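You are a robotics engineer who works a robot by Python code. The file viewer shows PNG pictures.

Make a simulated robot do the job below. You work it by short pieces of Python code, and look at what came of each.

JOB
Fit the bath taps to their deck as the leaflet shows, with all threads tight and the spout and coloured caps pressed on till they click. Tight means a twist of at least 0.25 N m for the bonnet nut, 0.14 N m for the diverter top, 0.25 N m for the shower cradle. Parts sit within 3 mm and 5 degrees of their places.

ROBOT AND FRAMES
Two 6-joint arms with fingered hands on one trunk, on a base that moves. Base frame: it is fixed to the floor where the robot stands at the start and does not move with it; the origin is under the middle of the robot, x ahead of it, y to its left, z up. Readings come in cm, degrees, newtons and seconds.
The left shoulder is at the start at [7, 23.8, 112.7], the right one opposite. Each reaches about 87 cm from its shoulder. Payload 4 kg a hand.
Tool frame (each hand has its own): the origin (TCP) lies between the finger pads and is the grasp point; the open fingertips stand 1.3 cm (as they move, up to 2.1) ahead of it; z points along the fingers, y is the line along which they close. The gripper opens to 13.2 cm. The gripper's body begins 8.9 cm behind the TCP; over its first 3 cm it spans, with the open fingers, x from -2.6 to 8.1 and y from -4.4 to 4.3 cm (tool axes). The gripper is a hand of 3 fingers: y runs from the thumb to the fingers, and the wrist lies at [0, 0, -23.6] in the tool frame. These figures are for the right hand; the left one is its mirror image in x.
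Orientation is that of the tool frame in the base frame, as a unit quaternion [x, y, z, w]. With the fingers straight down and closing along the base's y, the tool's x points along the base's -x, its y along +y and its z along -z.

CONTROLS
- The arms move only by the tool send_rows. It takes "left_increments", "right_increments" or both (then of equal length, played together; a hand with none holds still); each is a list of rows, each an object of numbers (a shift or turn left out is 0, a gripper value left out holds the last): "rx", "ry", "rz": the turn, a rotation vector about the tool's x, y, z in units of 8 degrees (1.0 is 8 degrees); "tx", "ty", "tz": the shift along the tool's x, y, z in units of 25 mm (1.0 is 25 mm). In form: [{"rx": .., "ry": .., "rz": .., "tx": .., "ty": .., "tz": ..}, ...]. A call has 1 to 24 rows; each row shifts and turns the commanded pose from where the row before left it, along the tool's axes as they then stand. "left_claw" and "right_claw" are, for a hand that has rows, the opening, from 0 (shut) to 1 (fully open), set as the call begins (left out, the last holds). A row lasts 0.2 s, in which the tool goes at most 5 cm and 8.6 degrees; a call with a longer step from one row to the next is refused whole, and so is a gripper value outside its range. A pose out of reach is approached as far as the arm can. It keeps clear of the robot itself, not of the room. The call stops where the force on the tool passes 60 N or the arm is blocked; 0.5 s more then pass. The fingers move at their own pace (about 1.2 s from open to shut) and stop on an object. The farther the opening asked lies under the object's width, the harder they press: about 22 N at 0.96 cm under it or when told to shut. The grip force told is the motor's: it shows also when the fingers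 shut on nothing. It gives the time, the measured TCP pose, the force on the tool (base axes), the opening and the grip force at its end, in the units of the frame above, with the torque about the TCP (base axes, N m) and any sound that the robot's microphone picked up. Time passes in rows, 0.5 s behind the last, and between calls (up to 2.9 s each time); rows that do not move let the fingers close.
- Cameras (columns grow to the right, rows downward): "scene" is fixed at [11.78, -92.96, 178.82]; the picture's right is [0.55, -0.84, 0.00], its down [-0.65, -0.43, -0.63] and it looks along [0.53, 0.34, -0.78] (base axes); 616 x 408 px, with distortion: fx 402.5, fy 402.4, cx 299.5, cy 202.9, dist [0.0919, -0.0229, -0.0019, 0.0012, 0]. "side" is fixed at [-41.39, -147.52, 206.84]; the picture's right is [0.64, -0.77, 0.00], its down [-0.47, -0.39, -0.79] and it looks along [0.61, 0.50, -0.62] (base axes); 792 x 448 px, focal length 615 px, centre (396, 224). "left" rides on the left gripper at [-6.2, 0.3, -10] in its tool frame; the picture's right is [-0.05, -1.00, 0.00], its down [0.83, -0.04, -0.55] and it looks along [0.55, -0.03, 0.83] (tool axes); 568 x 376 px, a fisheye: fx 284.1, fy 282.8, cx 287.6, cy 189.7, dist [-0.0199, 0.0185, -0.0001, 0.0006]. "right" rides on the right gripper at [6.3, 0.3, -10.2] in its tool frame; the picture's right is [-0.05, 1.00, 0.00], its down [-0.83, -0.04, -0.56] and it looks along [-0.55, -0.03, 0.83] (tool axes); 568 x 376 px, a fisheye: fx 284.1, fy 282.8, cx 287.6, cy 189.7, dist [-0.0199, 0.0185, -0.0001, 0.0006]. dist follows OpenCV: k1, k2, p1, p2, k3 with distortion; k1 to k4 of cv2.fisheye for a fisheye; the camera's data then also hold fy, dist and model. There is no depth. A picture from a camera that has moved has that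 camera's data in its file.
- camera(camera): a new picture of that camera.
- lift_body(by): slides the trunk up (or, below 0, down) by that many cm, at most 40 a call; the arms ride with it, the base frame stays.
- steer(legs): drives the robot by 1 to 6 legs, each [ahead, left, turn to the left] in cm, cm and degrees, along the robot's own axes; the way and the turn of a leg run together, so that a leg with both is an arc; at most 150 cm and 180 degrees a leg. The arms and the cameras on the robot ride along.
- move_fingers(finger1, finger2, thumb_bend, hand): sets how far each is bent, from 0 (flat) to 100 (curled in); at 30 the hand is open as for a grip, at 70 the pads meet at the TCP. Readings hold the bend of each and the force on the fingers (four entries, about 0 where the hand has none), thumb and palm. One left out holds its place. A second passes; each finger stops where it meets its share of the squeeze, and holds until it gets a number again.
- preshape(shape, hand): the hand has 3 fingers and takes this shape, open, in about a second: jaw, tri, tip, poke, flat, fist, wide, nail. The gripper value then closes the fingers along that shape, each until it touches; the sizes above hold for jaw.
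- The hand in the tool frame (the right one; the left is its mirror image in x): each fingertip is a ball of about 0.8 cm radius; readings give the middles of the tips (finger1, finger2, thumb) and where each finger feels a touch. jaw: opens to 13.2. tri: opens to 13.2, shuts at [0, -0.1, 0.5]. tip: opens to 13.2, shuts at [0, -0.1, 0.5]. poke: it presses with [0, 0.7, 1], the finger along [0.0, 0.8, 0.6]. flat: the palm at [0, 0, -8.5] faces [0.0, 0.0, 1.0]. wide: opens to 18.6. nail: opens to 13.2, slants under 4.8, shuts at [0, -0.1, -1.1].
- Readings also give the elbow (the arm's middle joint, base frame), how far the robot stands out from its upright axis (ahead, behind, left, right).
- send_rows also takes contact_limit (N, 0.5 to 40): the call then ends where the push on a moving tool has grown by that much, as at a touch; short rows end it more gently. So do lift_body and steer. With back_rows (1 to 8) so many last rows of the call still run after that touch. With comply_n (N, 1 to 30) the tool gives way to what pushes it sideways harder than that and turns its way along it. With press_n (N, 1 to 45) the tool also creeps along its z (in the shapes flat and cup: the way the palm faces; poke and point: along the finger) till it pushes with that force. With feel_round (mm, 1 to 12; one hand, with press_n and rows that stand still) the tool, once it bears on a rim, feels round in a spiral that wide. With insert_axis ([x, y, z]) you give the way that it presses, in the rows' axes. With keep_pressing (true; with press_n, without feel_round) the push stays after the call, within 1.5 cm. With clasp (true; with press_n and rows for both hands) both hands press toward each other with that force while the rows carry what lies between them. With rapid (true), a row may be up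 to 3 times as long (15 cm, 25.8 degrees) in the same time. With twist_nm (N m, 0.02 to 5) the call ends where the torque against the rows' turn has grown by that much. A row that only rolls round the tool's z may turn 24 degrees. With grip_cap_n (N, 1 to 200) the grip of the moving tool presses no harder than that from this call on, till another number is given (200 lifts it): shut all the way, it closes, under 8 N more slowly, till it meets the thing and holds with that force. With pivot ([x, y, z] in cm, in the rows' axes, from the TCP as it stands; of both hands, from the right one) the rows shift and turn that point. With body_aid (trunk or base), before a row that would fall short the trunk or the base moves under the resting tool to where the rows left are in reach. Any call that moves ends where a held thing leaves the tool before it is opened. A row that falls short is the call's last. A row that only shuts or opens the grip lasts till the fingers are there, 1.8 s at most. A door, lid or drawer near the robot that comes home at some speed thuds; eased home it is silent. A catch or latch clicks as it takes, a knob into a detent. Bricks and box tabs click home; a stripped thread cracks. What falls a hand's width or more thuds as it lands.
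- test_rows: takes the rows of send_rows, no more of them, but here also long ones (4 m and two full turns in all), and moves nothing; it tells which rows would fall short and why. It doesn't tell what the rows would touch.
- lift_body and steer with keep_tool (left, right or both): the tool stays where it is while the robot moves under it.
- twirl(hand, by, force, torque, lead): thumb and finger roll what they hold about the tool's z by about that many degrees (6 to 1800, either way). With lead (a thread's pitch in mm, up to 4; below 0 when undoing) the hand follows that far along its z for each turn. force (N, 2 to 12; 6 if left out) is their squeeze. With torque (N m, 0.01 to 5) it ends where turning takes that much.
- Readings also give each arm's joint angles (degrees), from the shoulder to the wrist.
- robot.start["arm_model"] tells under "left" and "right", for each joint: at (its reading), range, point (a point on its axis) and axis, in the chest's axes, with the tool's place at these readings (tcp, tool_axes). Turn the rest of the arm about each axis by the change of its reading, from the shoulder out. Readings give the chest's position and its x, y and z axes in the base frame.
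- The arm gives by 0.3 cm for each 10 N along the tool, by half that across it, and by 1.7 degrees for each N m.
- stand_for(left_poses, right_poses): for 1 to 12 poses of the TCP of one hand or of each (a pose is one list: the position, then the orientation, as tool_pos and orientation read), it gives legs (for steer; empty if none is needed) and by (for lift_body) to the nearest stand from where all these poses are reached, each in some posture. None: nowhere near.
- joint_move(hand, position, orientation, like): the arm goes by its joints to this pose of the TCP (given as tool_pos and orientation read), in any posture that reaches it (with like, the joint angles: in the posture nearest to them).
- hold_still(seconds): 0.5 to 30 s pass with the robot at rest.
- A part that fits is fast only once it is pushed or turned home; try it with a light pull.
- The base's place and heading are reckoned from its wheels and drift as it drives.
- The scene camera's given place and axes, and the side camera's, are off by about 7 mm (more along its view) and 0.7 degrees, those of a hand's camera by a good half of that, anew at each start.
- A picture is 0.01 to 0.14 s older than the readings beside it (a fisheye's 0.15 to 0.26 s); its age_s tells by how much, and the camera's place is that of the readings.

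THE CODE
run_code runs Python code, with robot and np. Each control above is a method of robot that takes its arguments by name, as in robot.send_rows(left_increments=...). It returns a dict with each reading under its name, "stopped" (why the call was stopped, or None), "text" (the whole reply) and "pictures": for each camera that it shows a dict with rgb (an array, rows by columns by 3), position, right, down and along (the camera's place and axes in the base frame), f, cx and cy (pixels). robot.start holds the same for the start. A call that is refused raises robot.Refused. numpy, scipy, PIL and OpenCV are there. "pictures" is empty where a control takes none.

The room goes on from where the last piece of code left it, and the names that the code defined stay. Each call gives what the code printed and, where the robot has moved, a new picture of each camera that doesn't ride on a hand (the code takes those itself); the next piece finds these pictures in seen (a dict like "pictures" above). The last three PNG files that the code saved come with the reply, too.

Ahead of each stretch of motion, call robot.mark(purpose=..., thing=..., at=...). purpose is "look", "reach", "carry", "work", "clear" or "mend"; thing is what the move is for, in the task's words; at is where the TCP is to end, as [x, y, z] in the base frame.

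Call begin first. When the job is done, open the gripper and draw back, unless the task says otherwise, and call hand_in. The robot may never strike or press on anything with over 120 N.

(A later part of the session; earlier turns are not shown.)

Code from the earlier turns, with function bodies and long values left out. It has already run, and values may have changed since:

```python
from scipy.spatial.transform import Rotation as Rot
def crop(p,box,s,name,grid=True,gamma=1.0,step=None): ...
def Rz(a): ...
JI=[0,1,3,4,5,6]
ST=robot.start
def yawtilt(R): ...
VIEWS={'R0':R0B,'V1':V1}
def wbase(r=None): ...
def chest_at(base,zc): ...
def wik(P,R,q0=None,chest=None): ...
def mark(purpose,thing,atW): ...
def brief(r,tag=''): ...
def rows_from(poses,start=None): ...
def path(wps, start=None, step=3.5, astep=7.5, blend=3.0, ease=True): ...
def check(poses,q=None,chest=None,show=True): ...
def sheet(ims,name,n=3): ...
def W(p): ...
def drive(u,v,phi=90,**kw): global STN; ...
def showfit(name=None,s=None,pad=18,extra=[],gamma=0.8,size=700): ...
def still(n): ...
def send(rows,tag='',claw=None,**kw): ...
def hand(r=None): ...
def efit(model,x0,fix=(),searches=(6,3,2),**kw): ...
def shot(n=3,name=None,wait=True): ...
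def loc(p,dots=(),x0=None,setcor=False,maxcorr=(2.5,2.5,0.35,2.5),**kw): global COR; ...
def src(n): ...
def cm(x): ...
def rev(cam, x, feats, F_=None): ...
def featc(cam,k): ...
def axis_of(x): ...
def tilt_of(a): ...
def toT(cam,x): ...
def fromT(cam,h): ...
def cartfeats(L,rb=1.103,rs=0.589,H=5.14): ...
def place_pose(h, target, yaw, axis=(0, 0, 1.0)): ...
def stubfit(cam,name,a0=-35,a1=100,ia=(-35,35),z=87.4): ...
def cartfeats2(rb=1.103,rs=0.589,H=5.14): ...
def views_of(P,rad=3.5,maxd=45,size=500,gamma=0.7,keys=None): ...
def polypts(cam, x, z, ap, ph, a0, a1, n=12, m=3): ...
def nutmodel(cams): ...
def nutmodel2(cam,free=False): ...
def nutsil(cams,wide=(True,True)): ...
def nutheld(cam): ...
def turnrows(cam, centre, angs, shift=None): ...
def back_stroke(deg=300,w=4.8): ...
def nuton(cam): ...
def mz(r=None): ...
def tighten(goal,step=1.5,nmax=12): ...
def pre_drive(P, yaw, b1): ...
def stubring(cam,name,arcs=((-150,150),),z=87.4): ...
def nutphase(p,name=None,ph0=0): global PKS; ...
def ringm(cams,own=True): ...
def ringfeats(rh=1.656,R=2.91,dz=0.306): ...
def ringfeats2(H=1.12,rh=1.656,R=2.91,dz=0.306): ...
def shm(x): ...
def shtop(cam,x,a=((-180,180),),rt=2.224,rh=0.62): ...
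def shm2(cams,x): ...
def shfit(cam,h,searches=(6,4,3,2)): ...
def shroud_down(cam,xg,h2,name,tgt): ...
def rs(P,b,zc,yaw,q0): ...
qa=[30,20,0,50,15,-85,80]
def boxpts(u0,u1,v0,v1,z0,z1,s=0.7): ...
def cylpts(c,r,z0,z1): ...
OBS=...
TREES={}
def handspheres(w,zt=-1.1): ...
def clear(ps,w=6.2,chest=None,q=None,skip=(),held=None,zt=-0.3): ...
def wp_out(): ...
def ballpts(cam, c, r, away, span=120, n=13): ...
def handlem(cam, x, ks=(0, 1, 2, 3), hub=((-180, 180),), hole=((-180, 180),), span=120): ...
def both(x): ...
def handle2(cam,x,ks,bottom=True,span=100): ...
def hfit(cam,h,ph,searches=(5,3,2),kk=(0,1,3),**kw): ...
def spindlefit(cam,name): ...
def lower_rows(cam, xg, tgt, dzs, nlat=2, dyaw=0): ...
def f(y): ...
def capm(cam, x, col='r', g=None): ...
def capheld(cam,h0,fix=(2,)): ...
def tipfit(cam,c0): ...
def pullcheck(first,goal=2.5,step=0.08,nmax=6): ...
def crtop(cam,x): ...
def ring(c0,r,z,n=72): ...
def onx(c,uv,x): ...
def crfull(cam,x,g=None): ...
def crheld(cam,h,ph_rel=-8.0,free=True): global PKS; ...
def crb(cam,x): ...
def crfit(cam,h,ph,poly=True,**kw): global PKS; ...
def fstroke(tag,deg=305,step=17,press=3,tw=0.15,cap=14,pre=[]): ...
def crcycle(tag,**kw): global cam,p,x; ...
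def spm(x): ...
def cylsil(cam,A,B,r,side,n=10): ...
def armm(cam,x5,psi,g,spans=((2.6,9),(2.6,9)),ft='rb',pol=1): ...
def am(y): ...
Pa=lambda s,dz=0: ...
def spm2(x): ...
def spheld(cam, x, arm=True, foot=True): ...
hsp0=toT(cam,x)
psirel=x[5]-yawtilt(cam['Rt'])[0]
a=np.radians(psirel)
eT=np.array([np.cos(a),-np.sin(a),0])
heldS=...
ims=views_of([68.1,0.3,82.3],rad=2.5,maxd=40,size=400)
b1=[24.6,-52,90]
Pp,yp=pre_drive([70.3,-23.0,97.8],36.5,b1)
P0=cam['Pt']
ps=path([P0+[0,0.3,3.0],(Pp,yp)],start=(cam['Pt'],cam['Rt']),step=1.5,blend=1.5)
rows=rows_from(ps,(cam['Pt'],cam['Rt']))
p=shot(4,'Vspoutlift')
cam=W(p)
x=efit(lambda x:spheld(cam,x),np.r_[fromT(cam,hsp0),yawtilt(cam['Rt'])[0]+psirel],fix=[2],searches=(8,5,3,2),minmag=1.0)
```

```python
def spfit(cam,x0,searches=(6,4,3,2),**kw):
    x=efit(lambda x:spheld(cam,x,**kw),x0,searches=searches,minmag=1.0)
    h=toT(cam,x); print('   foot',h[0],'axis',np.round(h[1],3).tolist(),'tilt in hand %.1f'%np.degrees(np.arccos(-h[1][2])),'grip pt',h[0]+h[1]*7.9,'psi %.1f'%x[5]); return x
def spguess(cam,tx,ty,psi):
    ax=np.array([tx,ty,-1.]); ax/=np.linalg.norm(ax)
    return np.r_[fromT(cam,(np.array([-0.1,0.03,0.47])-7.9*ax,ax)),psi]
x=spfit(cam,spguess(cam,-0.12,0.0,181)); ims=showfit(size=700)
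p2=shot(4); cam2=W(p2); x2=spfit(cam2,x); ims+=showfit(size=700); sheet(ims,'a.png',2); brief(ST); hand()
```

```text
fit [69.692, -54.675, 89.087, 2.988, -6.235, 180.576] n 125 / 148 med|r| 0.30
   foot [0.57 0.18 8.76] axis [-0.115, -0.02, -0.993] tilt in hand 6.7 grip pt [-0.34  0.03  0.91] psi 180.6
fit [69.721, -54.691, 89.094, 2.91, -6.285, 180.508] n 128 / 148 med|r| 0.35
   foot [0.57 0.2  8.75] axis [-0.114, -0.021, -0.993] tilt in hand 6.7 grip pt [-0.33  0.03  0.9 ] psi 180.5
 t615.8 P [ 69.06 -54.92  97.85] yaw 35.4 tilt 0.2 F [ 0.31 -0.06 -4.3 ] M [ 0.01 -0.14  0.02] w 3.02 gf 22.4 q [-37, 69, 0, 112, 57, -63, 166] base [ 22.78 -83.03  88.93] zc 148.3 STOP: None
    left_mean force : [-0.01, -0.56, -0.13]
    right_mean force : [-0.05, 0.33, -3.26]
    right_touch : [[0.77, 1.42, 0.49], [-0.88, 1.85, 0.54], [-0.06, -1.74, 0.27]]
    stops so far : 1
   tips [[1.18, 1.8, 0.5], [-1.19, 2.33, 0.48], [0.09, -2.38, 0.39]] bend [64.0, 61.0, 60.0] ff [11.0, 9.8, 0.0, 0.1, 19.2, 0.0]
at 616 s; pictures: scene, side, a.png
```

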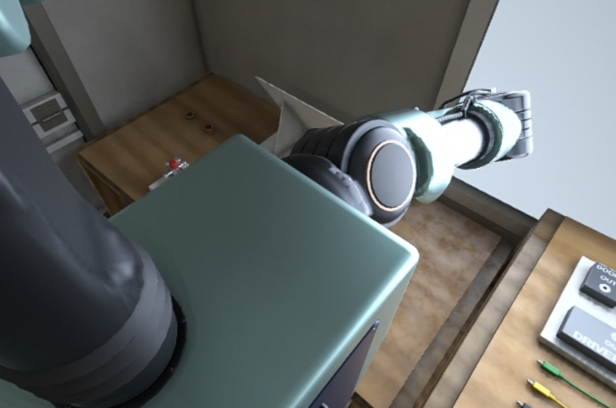

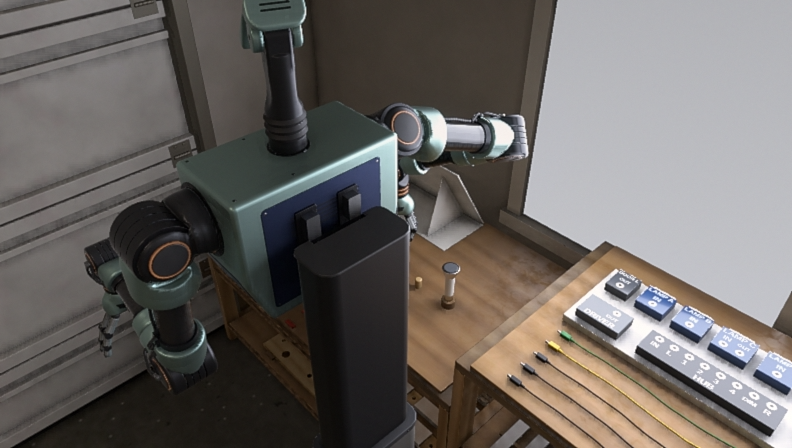

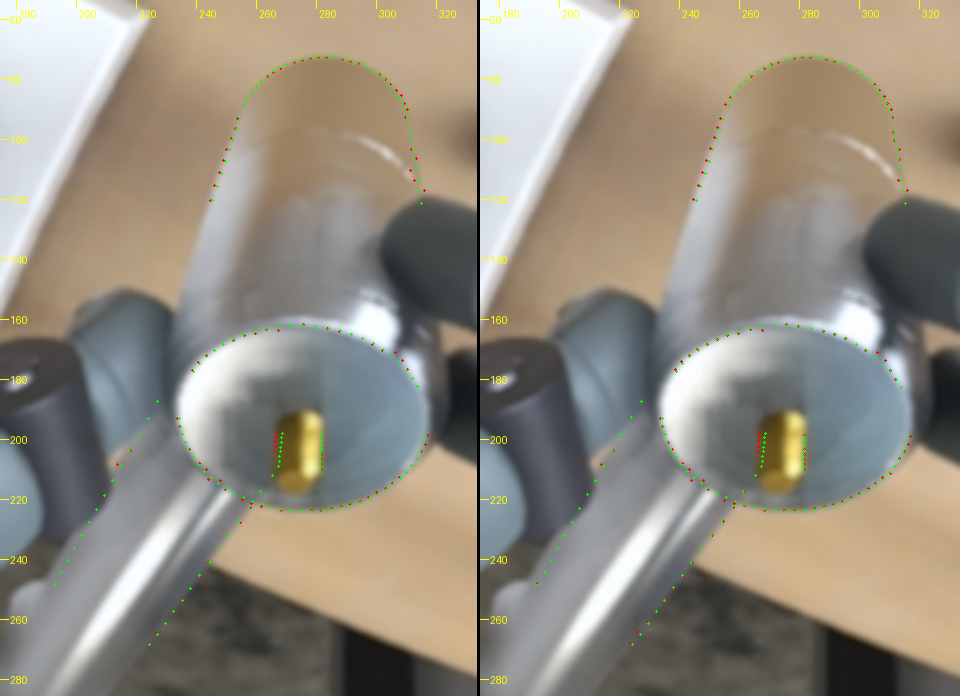

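```python
hsp=toT(cam2,x2); eT=cam2['Rt'].T@(Rot.from_rotvec(np.radians([x2[3],x2[4],0])).apply([np.cos(np.radians(x2[5])),np.sin(np.radians(x2[5])),0]))
def sp_pose(h,eT,foot,psi,frac=1.0):
    # tool pose that stands the spout upright at foot with its arm heading psi
    A=np.c_[eT,np.cross(h[1],eT),h[1]]; R=Rz(psi)@A.T
    return np.array(foot,float)-R@h[0],R
ch0=chest_at(wbase(),148.3)
q0=ST['right_joint angles']
for foot in ([68.8,-54.7,89.3],[68.8,-53,89.6],[68.3,-52,89.6]):
    P,R=sp_pose(hsp,eT,foot,179.5); q,e=wik(P,R,np.array(q0,float),ch0); print(foot,P,yawtilt(R),round(e,2),q[JI].round())
for b in ([24.8,-51,90],[24.8,-53,90]):
  for z in (86,90.7,91.5):
    P,R=sp_pose(hsp,eT,[61.83,-21.16,z],180); q,e=wik(P,R,np.array([-25,45,0,118,40,-85,160.]),chest_at(b,148.3)); print(b,z,P,round(e,2),q[JI].round())
```

```text
[68.8, -54.7, 89.3] [ 69.15 -54.45  98.06] (np.float64(34.5032001051414), np.float64(6.679471461966083)) 0.0 [-31.  67. 105.  67. -67. 157.]
[68.8, -53, 89.6] [ 69.15 -52.75  98.36] (np.float64(34.5032001051414), np.float64(6.679471461966083)) 0.0 [-25.  62. 103.  64. -73. 154.]
[68.3, -52, 89.6] [ 68.65 -51.75  98.36] (np.float64(34.5032001051414), np.float64(6.679471461966083)) 0.0 [-22.  58. 102.  62. -77. 154.]
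[24.8, -51, 90] 86 [ 62.18 -20.9   94.76] 0.0 [-22.  41. 108.  44. -84. 156.]
[24.8, -51, 90] 90.7 [ 62.18 -20.9   99.46] 0.0 [-24.  51. 116.  52. -84. 164.]
[24.8, -51, 90] 91.5 [ 62.18 -20.9  100.26] 0.01 [-25.  53. 117.  54. -84. 166.]
[24.8, -53, 90] 86 [ 62.18 -20.9   94.76] 0.0 [-17.  38. 106.  42. -87. 154.]
[24.8, -53, 90] 90.7 [ 62.18 -20.9   99.46] 0.01 [-19.  46. 113.  50. -89. 161.]
[24.8, -53, 90] 91.5 [ 62.18 -20.9  100.26] 0.01 [-19.  48. 114.  51. -89. 163.]
at 616 s; pictures: none, as the robot has not moved
```

```python
P,R=sp_pose(hsp,eT,[68.9,-54.3,89.6],179.3)
ps=path([(P,R)],start=(cam2['Pt'],cam2['Rt']),step=0.5,astep=1.6)
r=send(rows_from(ps,(cam2['Pt'],cam2['Rt'])),'level'); hand()
p=shot(4); cam=W(p); x=spfit(cam,np.r_[fromT(cam,hsp),179.3]); showfit('a.png')
```

```text
level t617.7 P [ 69.04 -54.1   98.35] yaw 34.3 tilt 6.8 F [-1.06  0.37 -3.9 ] M [ 0.03 -0.14 -0.02] w 3.02 gf 21.9 q [-32, 68, 0, 106, 68, -66, 158] base [ 22.78 -83.03  88.93] zc 148.3 STOP: None
    right_touch : [[0.87, 1.48, 0.6], [-0.88, 1.79, 0.49], [0.02, -1.85, 0.38]]
    right joints allow a turn about the tool's z of : [10.0, -330.0]
    stops so far : 1
   tips [[1.18, 1.8, 0.5], [-1.19, 2.33, 0.48], [0.09, -2.38, 0.39]] bend [64.0, 61.0, 60.0] ff [11.3, 9.9, 0.0, 0.0, 19.2, 0.0]
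fit [68.83, -54.247, 89.569, 0.426, -0.612, 179.324] n 124 / 148 med|r| 0.43
   foot [0.68 0.19 8.78] axis [-0.128, -0.023, -0.991] tilt in hand 7.5 grip pt [-0.34  0.01  0.95] psi 179.3
at 618 s; pictures: scene, side, a.png
```

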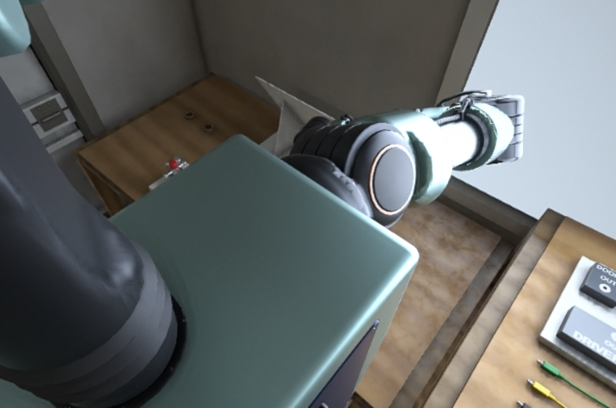

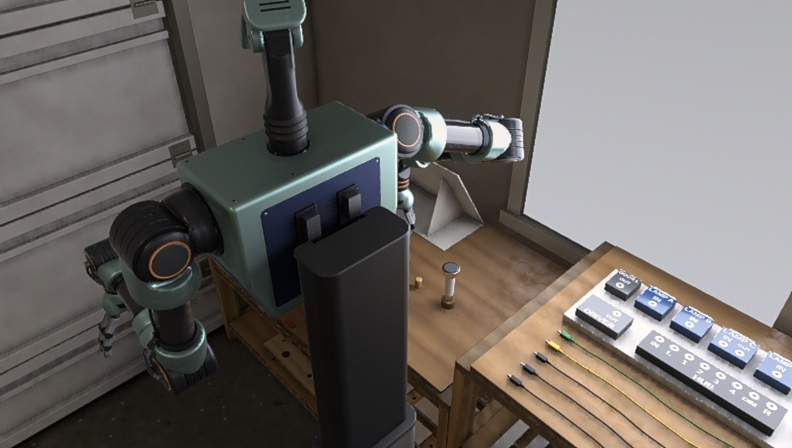

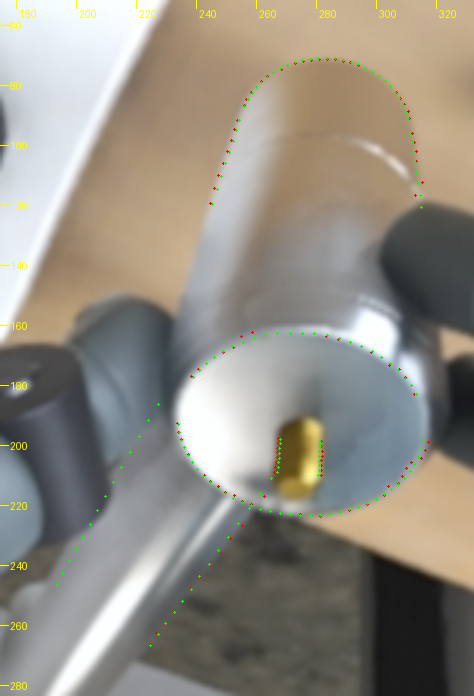

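```python
hsp=toT(cam,x)
r=drive(24.6,-52,90); hand()
p=shot(4,'Vspoutride'); crop(p,(0,0,568,376),2,'b.png',gamma=0.9); cam=W(p)
x=spfit(cam,np.r_[fromT(cam,hsp),yawtilt(cam['Rt'])[0]+145]); showfit('a.png')
```

```text
drive t621.0 P [ 70.39 -22.11  98.47] yaw 35.3 tilt 6.8 F [ 0.06 -0.5  -4.  ] M [ 0.03 -0.13 -0.03] w 3.02 gf 22.2 q [-32, 68, 0, 106, 68, -66, 158] base [ 24.61 -51.79  89.73] zc 148.3 STOP: None
    right_touch : [[0.82, 1.51, 0.59], [-0.89, 1.77, 0.53], [-0.01, -1.84, 0.25]]
    stops so far : 1
   tips [[1.18, 1.8, 0.5], [-1.19, 2.33, 0.48], [0.09, -2.38, 0.39]] bend [64.0, 61.0, 60.0] ff [10.9, 10.3, 0.1, 0.0, 19.2, 0.0]
fit [70.178, -22.227, 89.709, 0.375, -0.208, 179.829] n 127 / 148 med|r| 0.31
   foot [0.69 0.21 8.71] axis [-0.122, -0.021, -0.992] tilt in hand 7.1 grip pt [-0.27  0.05  0.87] psi 179.8
at 622 s; pictures: scene, side, b.png, a.png
```

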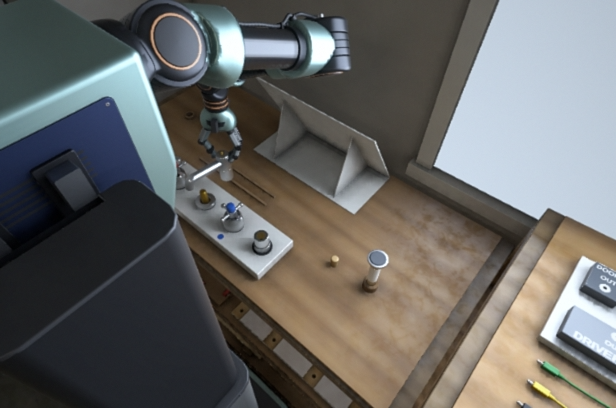

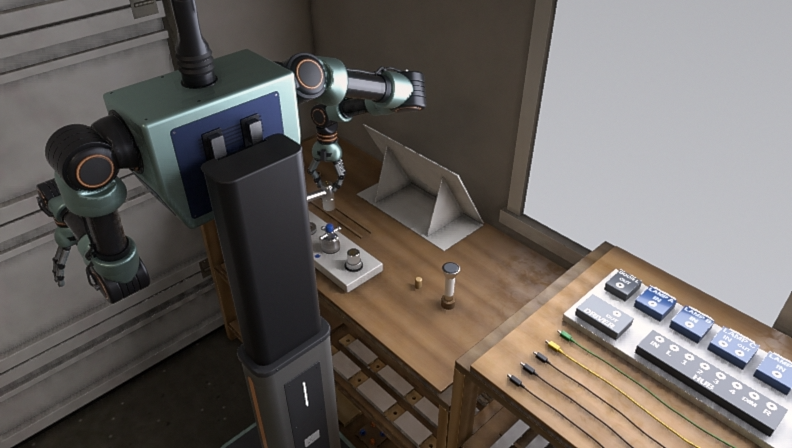

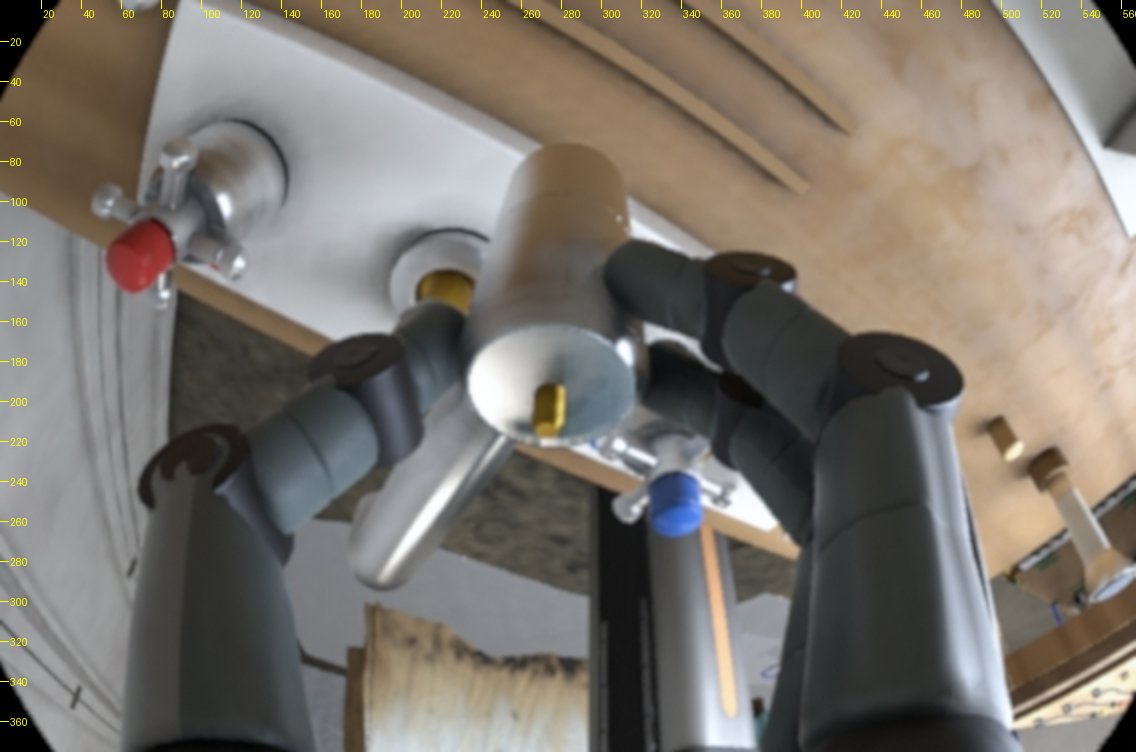

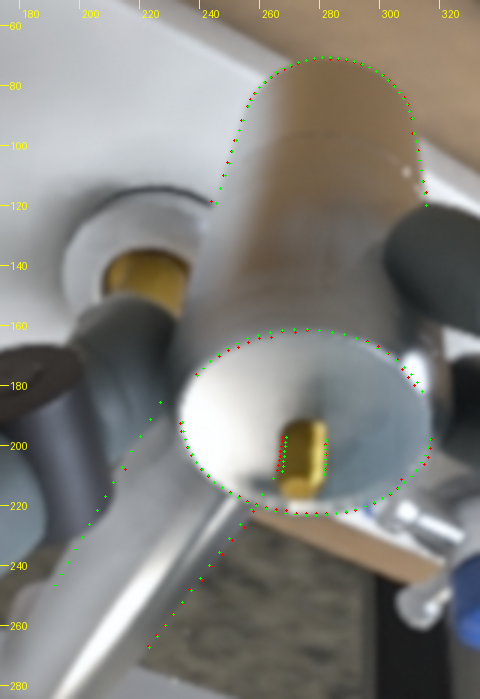

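```python
cam=loc(p,(),setcor=True); ims=showfit(size=700)
xr=efit(lambda s:rev(cam,s,[('a',0,s[5],-20,80),('a',0,s[6],-60,40,'rb',-1)]),[61.83,-21.16,86.0,0,0,2.2,1.2],fix=[2,3,4],searches=(5,3,2)); ims+=showfit(size=500)
xc=efit(lambda s:rev(cam,s,[('a',1.74,1.06,60,300,'rb',1)]),[61.87,-33.28,91.66,0,0],fix=[2,3,4],searches=(6,3,2)); ims+=showfit(size=400)
xc=efit(lambda s:rev(cam,s,[('a',1.74,1.06,60,300,'sat',-1)]),[61.93,-9.1,91.66,0,0],fix=[2,3,4],searches=(6,3,2)); ims+=showfit(size=400)
sheet(ims,'a.png',2)
ims=views_of([61.83,-21.16,87],rad=4,maxd=22,size=400); sheet(ims[:8],'b.png',4)
```

```text
fit [-1.238, 0.728, -1.208, -0.053, 0.0, 0.0] n 110 / 110 med|r| 0.08
   TCP true [ 69.2  -21.32  97.24] corr [-1.24  0.73 -1.21 -0.05]
Traceback (most recent call last):
  File "code260", line 1, in <module>
    cam=loc(p,(),setcor=True); ims=showfit(size=700)
  File "code70", line 24, in loc
    if n<25 or np.any(np.abs(np.r_[d,dy])>maxcorr): raise RuntimeError('deck fit doubtful: n %d corr %s %.2f'%(n,d,dy))
                                                    ^^^^^^^^^^^^^^^^^^^^^^^^^^^^^^^^^^^^^^^^^^^^^^^^^^^^^^^^^^^^^^^^^^^
RuntimeError: deck fit doubtful: n 110 corr [-1.24  0.73 -1.21] -0.05
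at 622 s; pictures: none, as the robot has not moved
```

```python
cam=W(p); ims=[]
xr=efit(lambda s:rev(cam,s,[('a',-1.3,s[5],-10,50),('a',0,s[6],-50,50,'rb',-1)]),[61.83,-21.16,86.0,0,0,2.8,1.2],fix=[2,3,4],searches=(5,3,2)); ims+=showfit(size=400)
xc=efit(lambda s:rev(cam,s,[('a',1.74,1.06,100,260,'rb',1),('s',0.2,1.13,1.2,1.13,1,'rb',1),('s',0.2,1.13,1.2,1.13,-1,'rb',1),('a',0,1.13,-60,60,'rb',1)]),[61.87,-33.28,91.66,0,0],fix=[2,3,4],searches=(6,3,2)); ims+=showfit(size=400)
xh=efit(lambda s:rev(cam,s,[('a',1.74,1.06,100,260,'sat',-1),('s',0.2,1.13,1.2,1.13,1,'sat',-1),('s',0.2,1.13,1.2,1.13,-1,'sat',-1),('a',0,1.13,-60,60,'sat',-1)]),[61.93,-9.1,91.66,0,0],fix=[2,3,4],searches=(6,3,2)); ims+=showfit(size=400)
sheet(ims,'a.png',3)
ims=views_of([61.83,-21.16,87],rad=4,maxd=24,size=400); sheet(ims[:12],'b.png',4)
```

```text
fit [61.607, -21.104, 86.0, 0.0, 0.0, 3.225, 1.69] n 30 / 32 med|r| 0.25
fit [61.908, -33.061, 91.66, 0.0, 0.0] n 72 / 72 med|r| 0.20
fit [61.967, -9.023, 91.66, 0.0, 0.0] n 71 / 72 med|r| 0.28
[('V66', 10), ('V65', 10), ('V67', 11), ('V64', 14), ('V60', 15), ('V52', 18), ('V25', 18), ('V53', 19), ('V59', 20), ('V61', 20), ('V72', 21), ('V90', 21), ('V42', 21), ('V35', 21), ('V41', 21), ('V40', 22), ('V51', 22), ('V58', 22), ('V34', 23), ('V31', 23), ('V_hothandle', 23), ('V89', 24)]
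at 622 s; pictures: a.png, b.png
```

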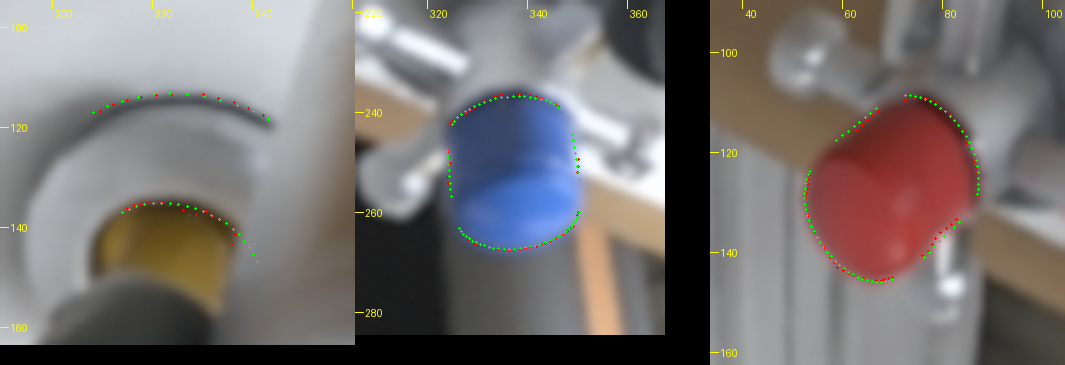

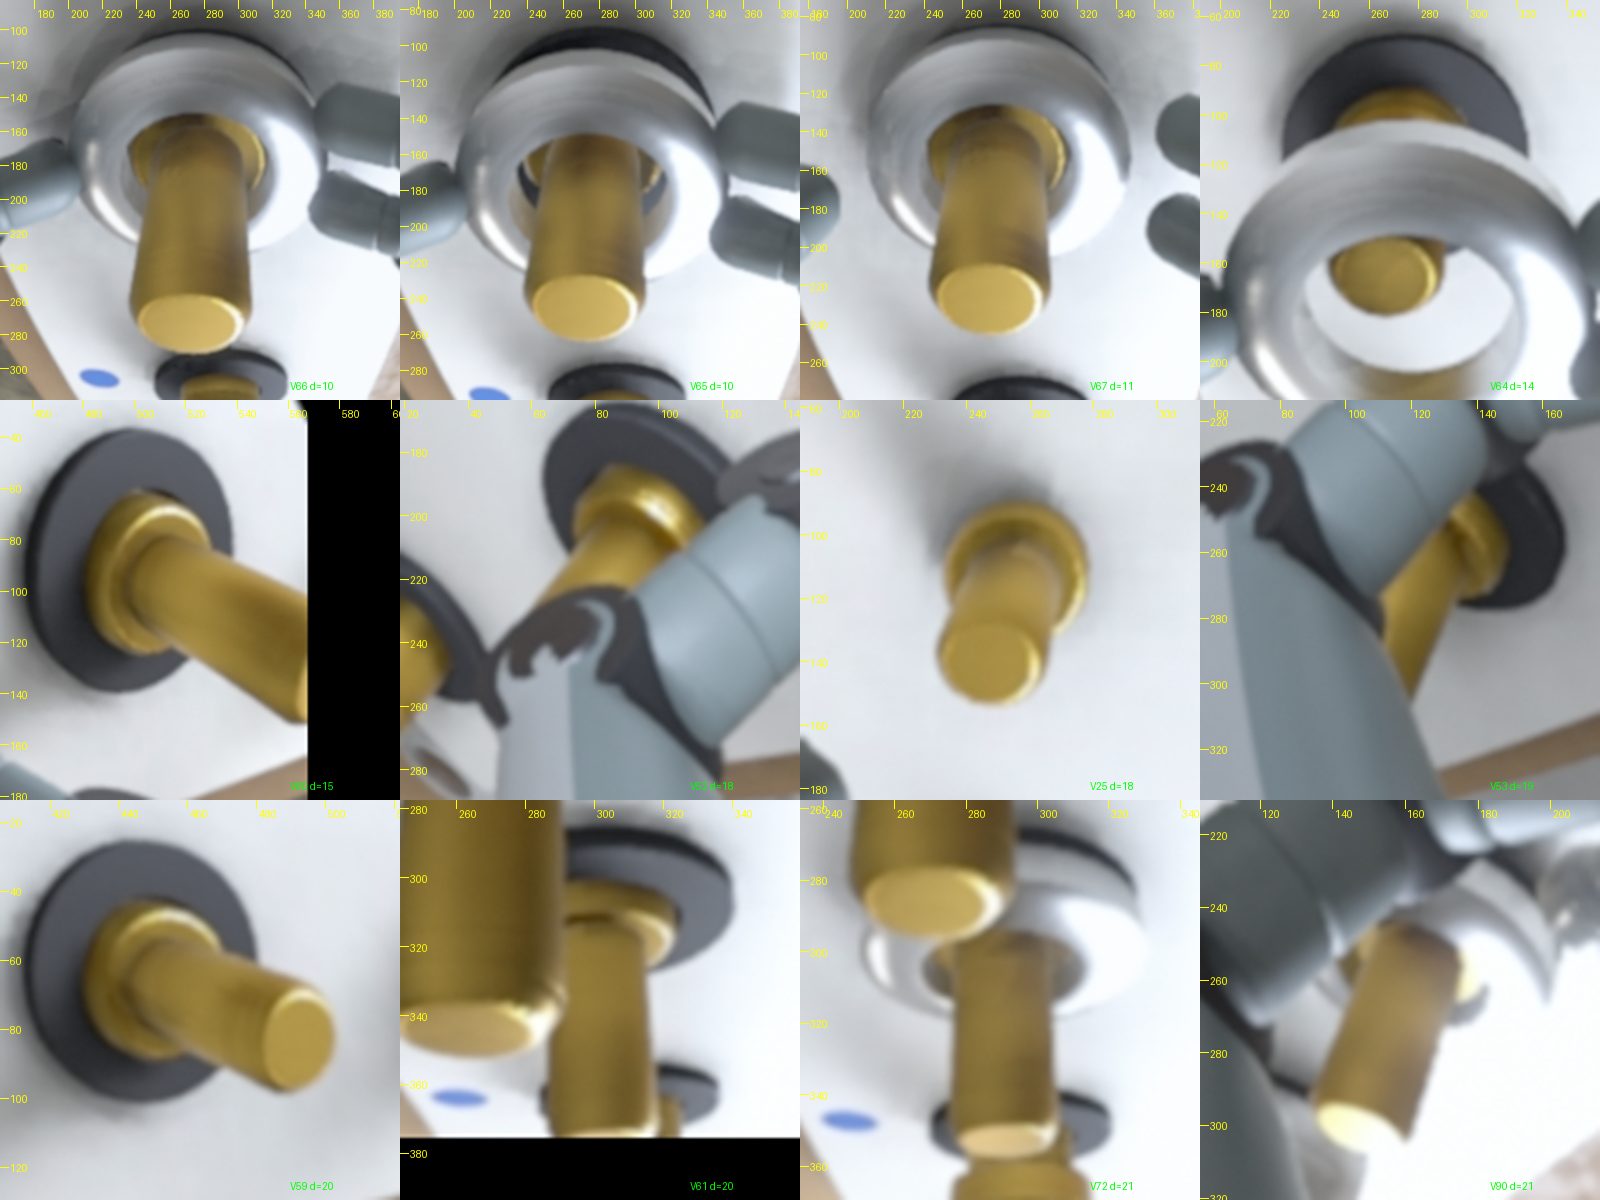

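```python
def sp_hand(cam,x):
    return toT(cam,x),cam['Rt'].T@(Rot.from_rotvec(np.radians([x[3],x[4],0])).apply([np.cos(np.radians(x[5])),np.sin(np.radians(x[5])),0]))
hsp,eT=sp_hand(cam,x)
P,R=sp_pose(hsp,eT,[61.87,-21.02,90.9],180)
ps=path([P+[4.5,-0.4,0.3],(P,R)],start=(cam['Pt'],cam['Rt']),step=1.3,blend=2)
check(ps); rows=rows_from(ps,(cam['Pt'],cam['Rt'])); print(robot.test_rows(right_increments=rows)['text'][:60])
r=send(rows,'hover'); hand()
p=shot(4,'Vspouthover'); crop(p,(0,0,568,376),2,'b.png',gamma=0.9)
try: cam=loc(p,(),setcor=True); ims=showfit(size=700)
except Exception as e: print(e); cam=W(p); ims=showfit(size=700)
x=spfit(cam,np.r_[fromT(cam,hsp),180]); ims+=showfit(size=700); sheet(ims,'a.png',2)
```

```text
check n 8 err 0.00 qmin [-31.  49. 107.  52. -87. 159.] qmax [-21.  67. 115.  66. -68. 163.] qend [-21.  49. 115.  52. -87. 163.] elbow zmin 128
every row is in reach
right fingertips at the last pose, as 
hover t623.6 P [ 62.19 -20.68  99.49] yaw 35.3 tilt 7.0 F [ 0.24 -0.27 -2.3 ] M [ 0.01 -0.11 -0.02] w 3.02 gf 22.3 q [-22, 49, 0, 115, 52, -86, 163] base [ 24.6  -51.8   89.73] zc 148.2 STOP: None
    right_touch : [[0.82, 1.44, 0.65], [-0.85, 1.75, 0.47], [0.02, -1.78, 0.4]]
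    right joints allow a turn about the tool's z of : [10.0, -330.0]
    stops so far : 1
   tips [[1.18, 1.8, 0.5], [-1.19, 2.33, 0.48], [0.09, -2.38, 0.39]] bend [64.0, 61.0, 60.0] ff [11.1, 10.4, 0.1, 0.2, 19.2, 0.0]
fit [-0.058, -0.343, 0.066, -0.156, 0.0, 0.0] n 129 / 129 med|r| 0.01
   TCP true [ 62.1  -21.13  99.56] corr [-0.06 -0.34  0.07 -0.16]
fit [61.924, -21.318, 90.769, 0.493, -1.141, 180.028] n 129 / 148 med|r| 0.38
   foot [0.82 0.24 8.75] axis [-0.143, -0.025, -0.989] tilt in hand 8.3 grip pt [-0.31  0.04  0.93] psi 180.0
at 624 s; pictures: scene, side, b.png, a.png
```

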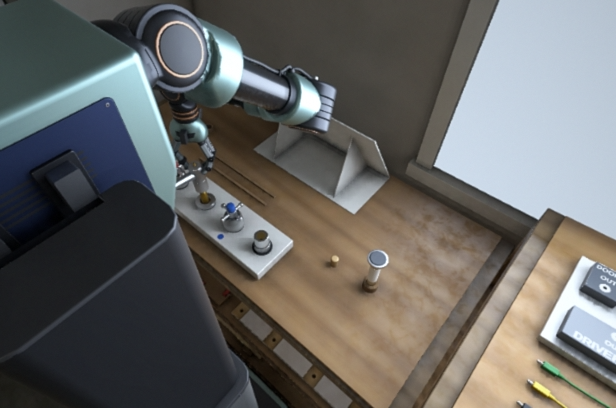

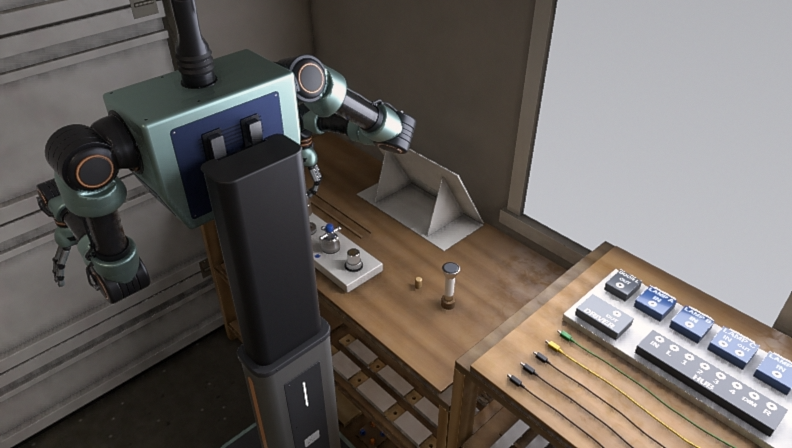

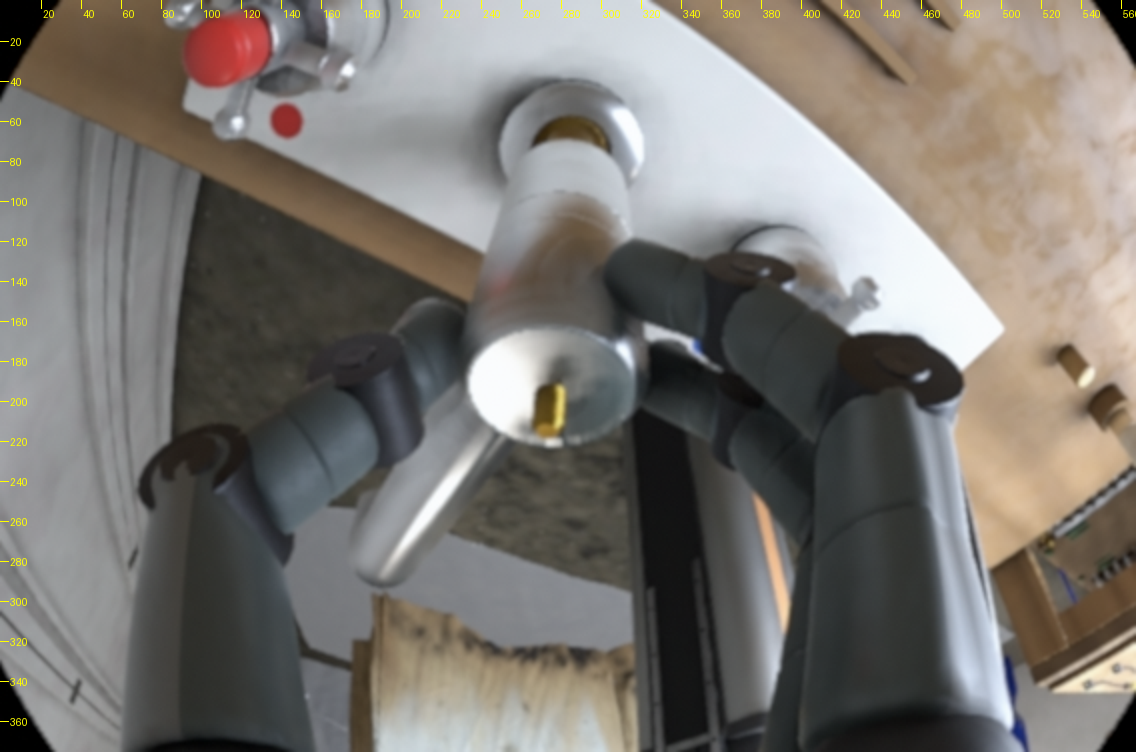

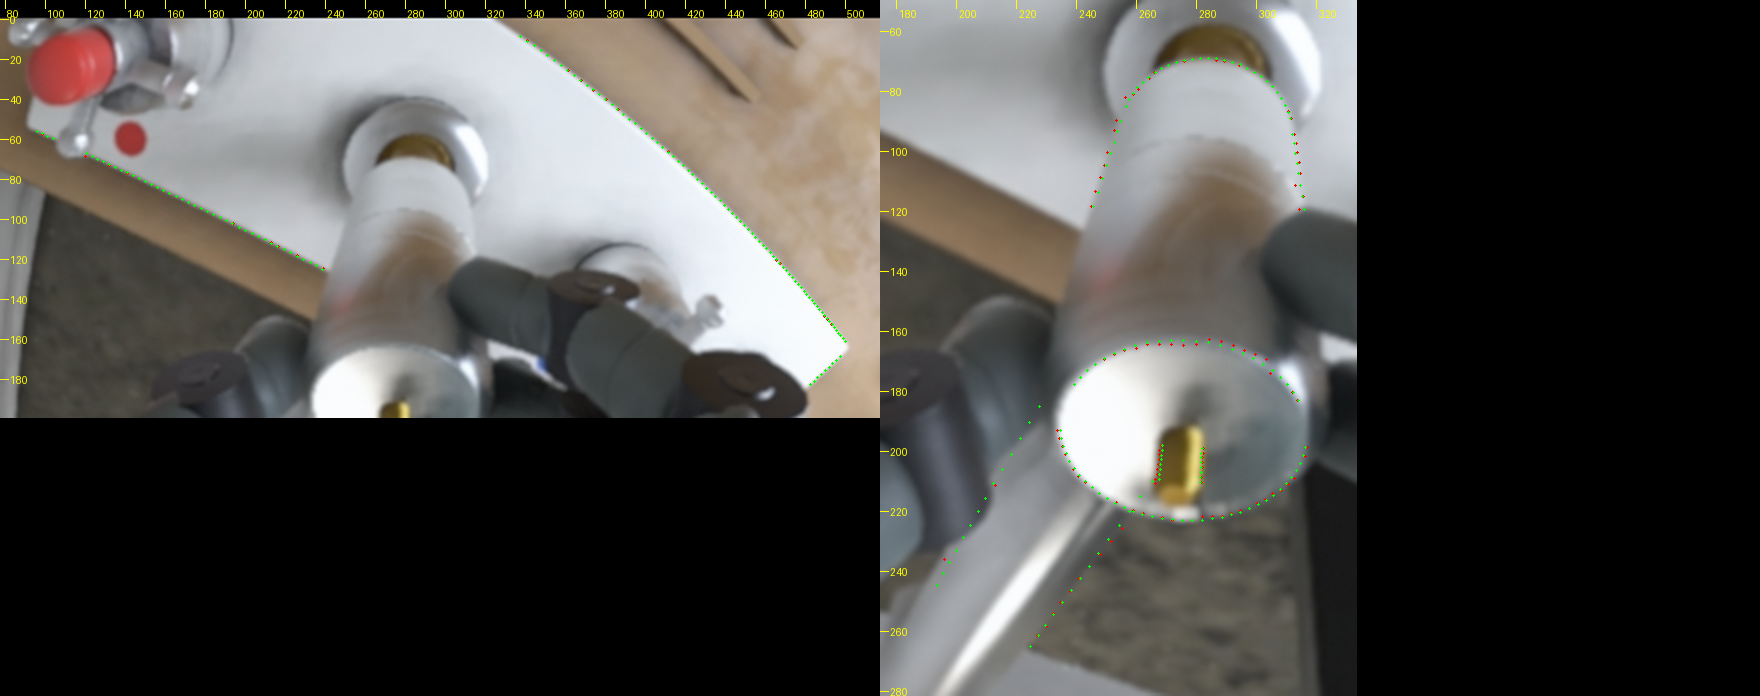

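```python
cam=loc(p,('hot',),setcor=True)
x=spfit(cam,x,searches=(4,3,2)); ims=showfit(size=500)
xr=efit(lambda s:rev(cam,s,[('a',0,s[5],-70,70,'rb',-1)]),[61.83,-21.16,86.0,0,0,1.65],fix=[2,3,4,5],searches=(4,3,2)); ims+=showfit(size=500)
c67=W(VIEWS['V67']); xr2=efit(lambda s:rev(c67,s,[('a',0,s[5],-70,70,'rb',-1)]),[61.83,-21.16,86.0,0,0,1.65],fix=[2,3,4],searches=(6,3,2)); ims+=showfit(size=500)
xt=efit(lambda s:rev(c67,s,[('a',0,s[5],-180,180)]),[61.83,-21.16,89.9,0,0,0.8],fix=[2,3,4],searches=(6,3,2)); ims+=showfit(size=500)
sheet(ims,'a.png',4)
```

```text
fit [-0.038, -0.188, 0.14, -0.239, 0.0, 0.0] n 164 / 164 med|r| 0.10
   TCP true [ 62.12 -20.97  99.63] corr [-0.04 -0.19  0.14 -0.24]
fit [61.943, -21.166, 90.841, 0.484, -1.152, 180.009] n 128 / 148 med|r| 0.39
   foot [0.82 0.24 8.75] axis [-0.143, -0.025, -0.989] tilt in hand 8.3 grip pt [-0.31  0.04  0.94] psi 180.0
fit [61.764, -21.334, 86.0, 0.0, 0.0, 1.65] n 28 / 28 med|r| 0.21
fit [61.727, -21.095, 86.0, 0.0, 0.0, 1.622] n 26 / 28 med|r| 0.31
fit [61.662, -21.056, 89.9, 0.0, 0.0, 0.784] n 66 / 72 med|r| 0.20
at 624 s; pictures: a.png
```

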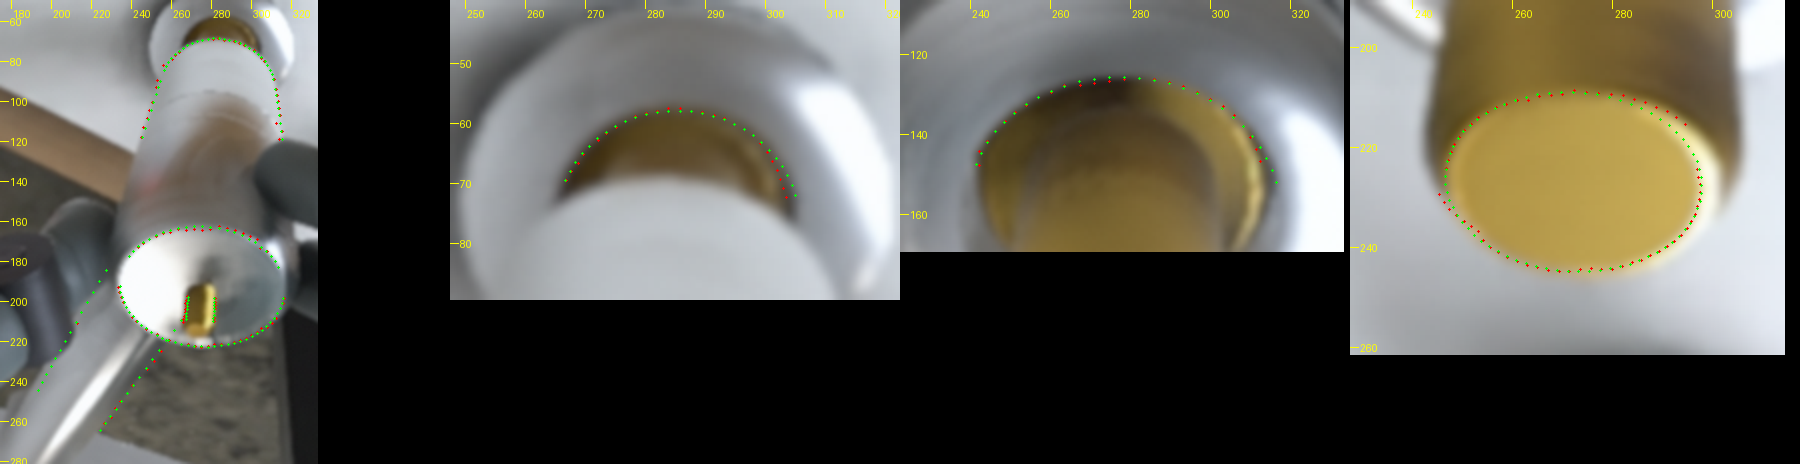

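```python
hsp,eT=sp_hand(cam,x)
r=send(lower_rows(cam,x[:5],[61.85,-21.19],[0.2,0.3,0.3,0.3,0.35,0.4,0.45,0.5,0.5,0.5,0.4,0.3,0.2,0.2],nlat=2),'lower',contact_limit=4.5); hand()
p=shot(4); crop(p,(0,0,568,376),2,'b.png',gamma=0.9)
try: cam=loc(p,('hot',))
except Exception as e: print(e); cam=W(p)
x=spfit(cam,np.r_[fromT(cam,hsp),180]); showfit('a.png')
```

```text
lower t627.2 P [ 62.1  -20.93  94.7 ] yaw 35.1 tilt 8.5 F [-0.18 -0.93 -2.2 ] M [-0.01 -0.09  0.01] w 3.02 gf 22.0 q [-20, 40, 0, 107, 46, -85, 155] base [ 24.43 -51.83  89.49] zc 148.2 STOP: None
    right_touch : [[0.8, 1.52, 0.64], [-0.91, 1.81, 0.47], [0.04, -1.85, 0.25]]
    right joints allow a turn about the tool's z of : [10.0, -320.0]
    stops so far : 1
   tips [[1.18, 1.8, 0.5], [-1.19, 2.33, 0.48], [0.09, -2.38, 0.39]] bend [64.0, 61.0, 60.0] ff [11.2, 10.9, 0.1, 0.0, 19.1, 0.1]
fit [-0.05, 0.088, 0.092, 0.07, 0.0, 0.0] n 166 / 168 med|r| 0.02
   TCP true [ 62.12 -20.87  94.76] corr [-0.05  0.09  0.09  0.07]
fit [61.723, -21.216, 86.021, -0.63, 0.598, 179.937] n 125 / 148 med|r| 0.28
   foot [0.74 0.29 8.72] axis [-0.129, -0.029, -0.991] tilt in hand 7.6 grip pt [-0.28  0.05  0.89] psi 179.9
at 628 s; pictures: scene, side, b.png, a.png
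```

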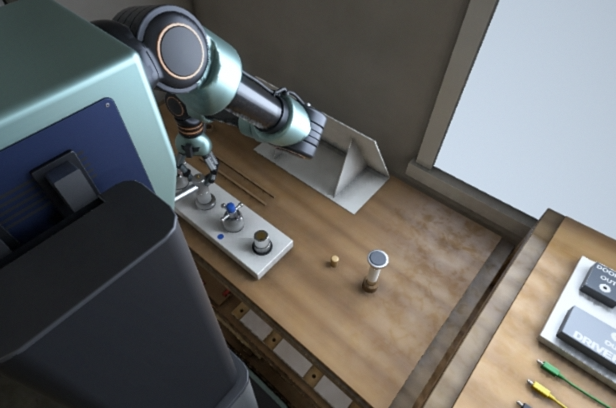

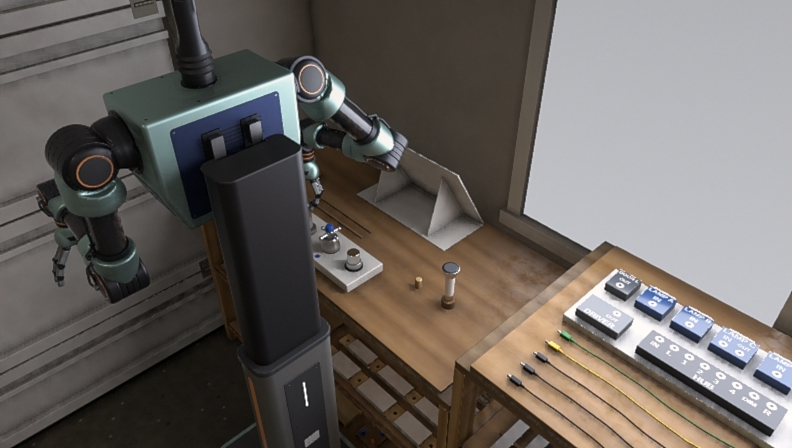

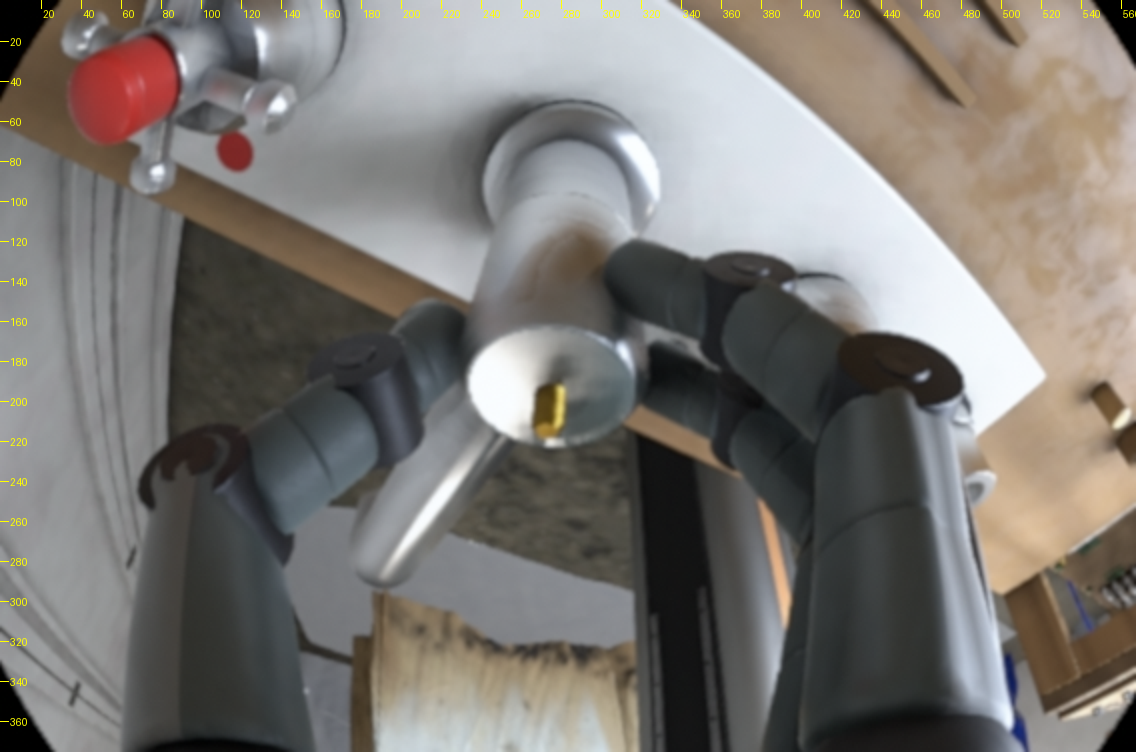

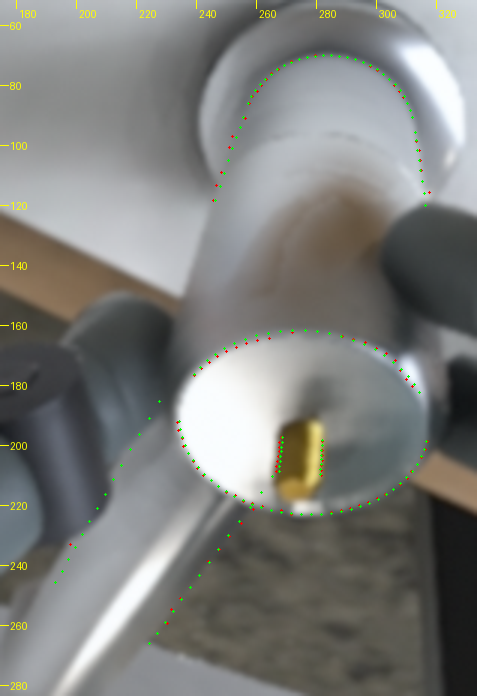

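```python
mark('work','spout',[62.1,-20.9,94.5])
dn=[float(v) for v in cam['Rt'].T@[0,0,-1.]]
r=send(still(8),'press',press_n=15,insert_axis=dn); hand()
p=shot(4); crop(p,(150,30,420,300),4,'b.png',gamma=0.9)
try: cam=loc(p,('hot',))
except Exception as e: print(e); cam=W(p)
x=spfit(cam,x); brief(ST)
```

```text
press t629.6 P [ 62.14 -20.98  94.42] yaw 35.4 tilt 8.2 F [ 1.34 -3.36 10.4 ] M [-0.04 -0.13 -0.03] w 3.12 gf 22.5 q [-19, 40, 0, 106, 45, -85, 154] base [ 24.43 -51.83  89.49] zc 148.2 STOP: None
    left_mean force : [-0.11, -0.09, 0.14]
    right_mean force : [1.02, -2.53, 9.3]
    right_touch : [[0.85, 1.45, 0.59], [-0.96, 1.89, 0.46], [-0.01, -1.77, 0.29]]
    right joints allow a turn about the tool's z of : [10.0, -320.0]
    heard : snap
    stops so far : 1
   tips [[1.2, 1.9, 0.32], [-1.19, 2.33, 0.48], [-0.01, -2.54, 0.22]] bend [64.0, 61.0, 60.0] ff [13.0, 13.9, 0.0, 0.0, 20.7, 0.0]
fit [-0.106, 0.051, 0.143, -0.017, 0.0, 0.0] n 161 / 163 med|r| 0.10
   TCP true [ 62.12 -20.94  94.53] corr [-0.11  0.05  0.14 -0.02]
fit [61.7, -21.289, 85.91, -0.397, 1.067, 179.98] n 126 / 148 med|r| 0.31
   foot [0.66 0.28 8.61] axis [-0.12, -0.023, -0.992] tilt in hand 7.0 grip pt [-0.29  0.1   0.77] psi 180.0
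 t630.1 P [ 62.14 -20.98  94.42] yaw 35.4 tilt 8.2 F [ 0.95 -3.51 10.  ] M [-0.05 -0.14  0.04] w 3.12 gf 22.0 q [-19, 40, 0, 106, 45, -85, 154] base [ 24.43 -51.83  89.49] zc 148.2 STOP: None
    left_mean force : [0.04, -0.38, 0.16]
    right_mean force : [0.96, -2.58, 10.19]
    right_touch : [[0.79, 1.5, 0.57], [-0.9, 1.9, 0.37], [0.0, -1.78, 0.3]]
    stops so far : 1
at 630 s; pictures: scene, side, b.png
```

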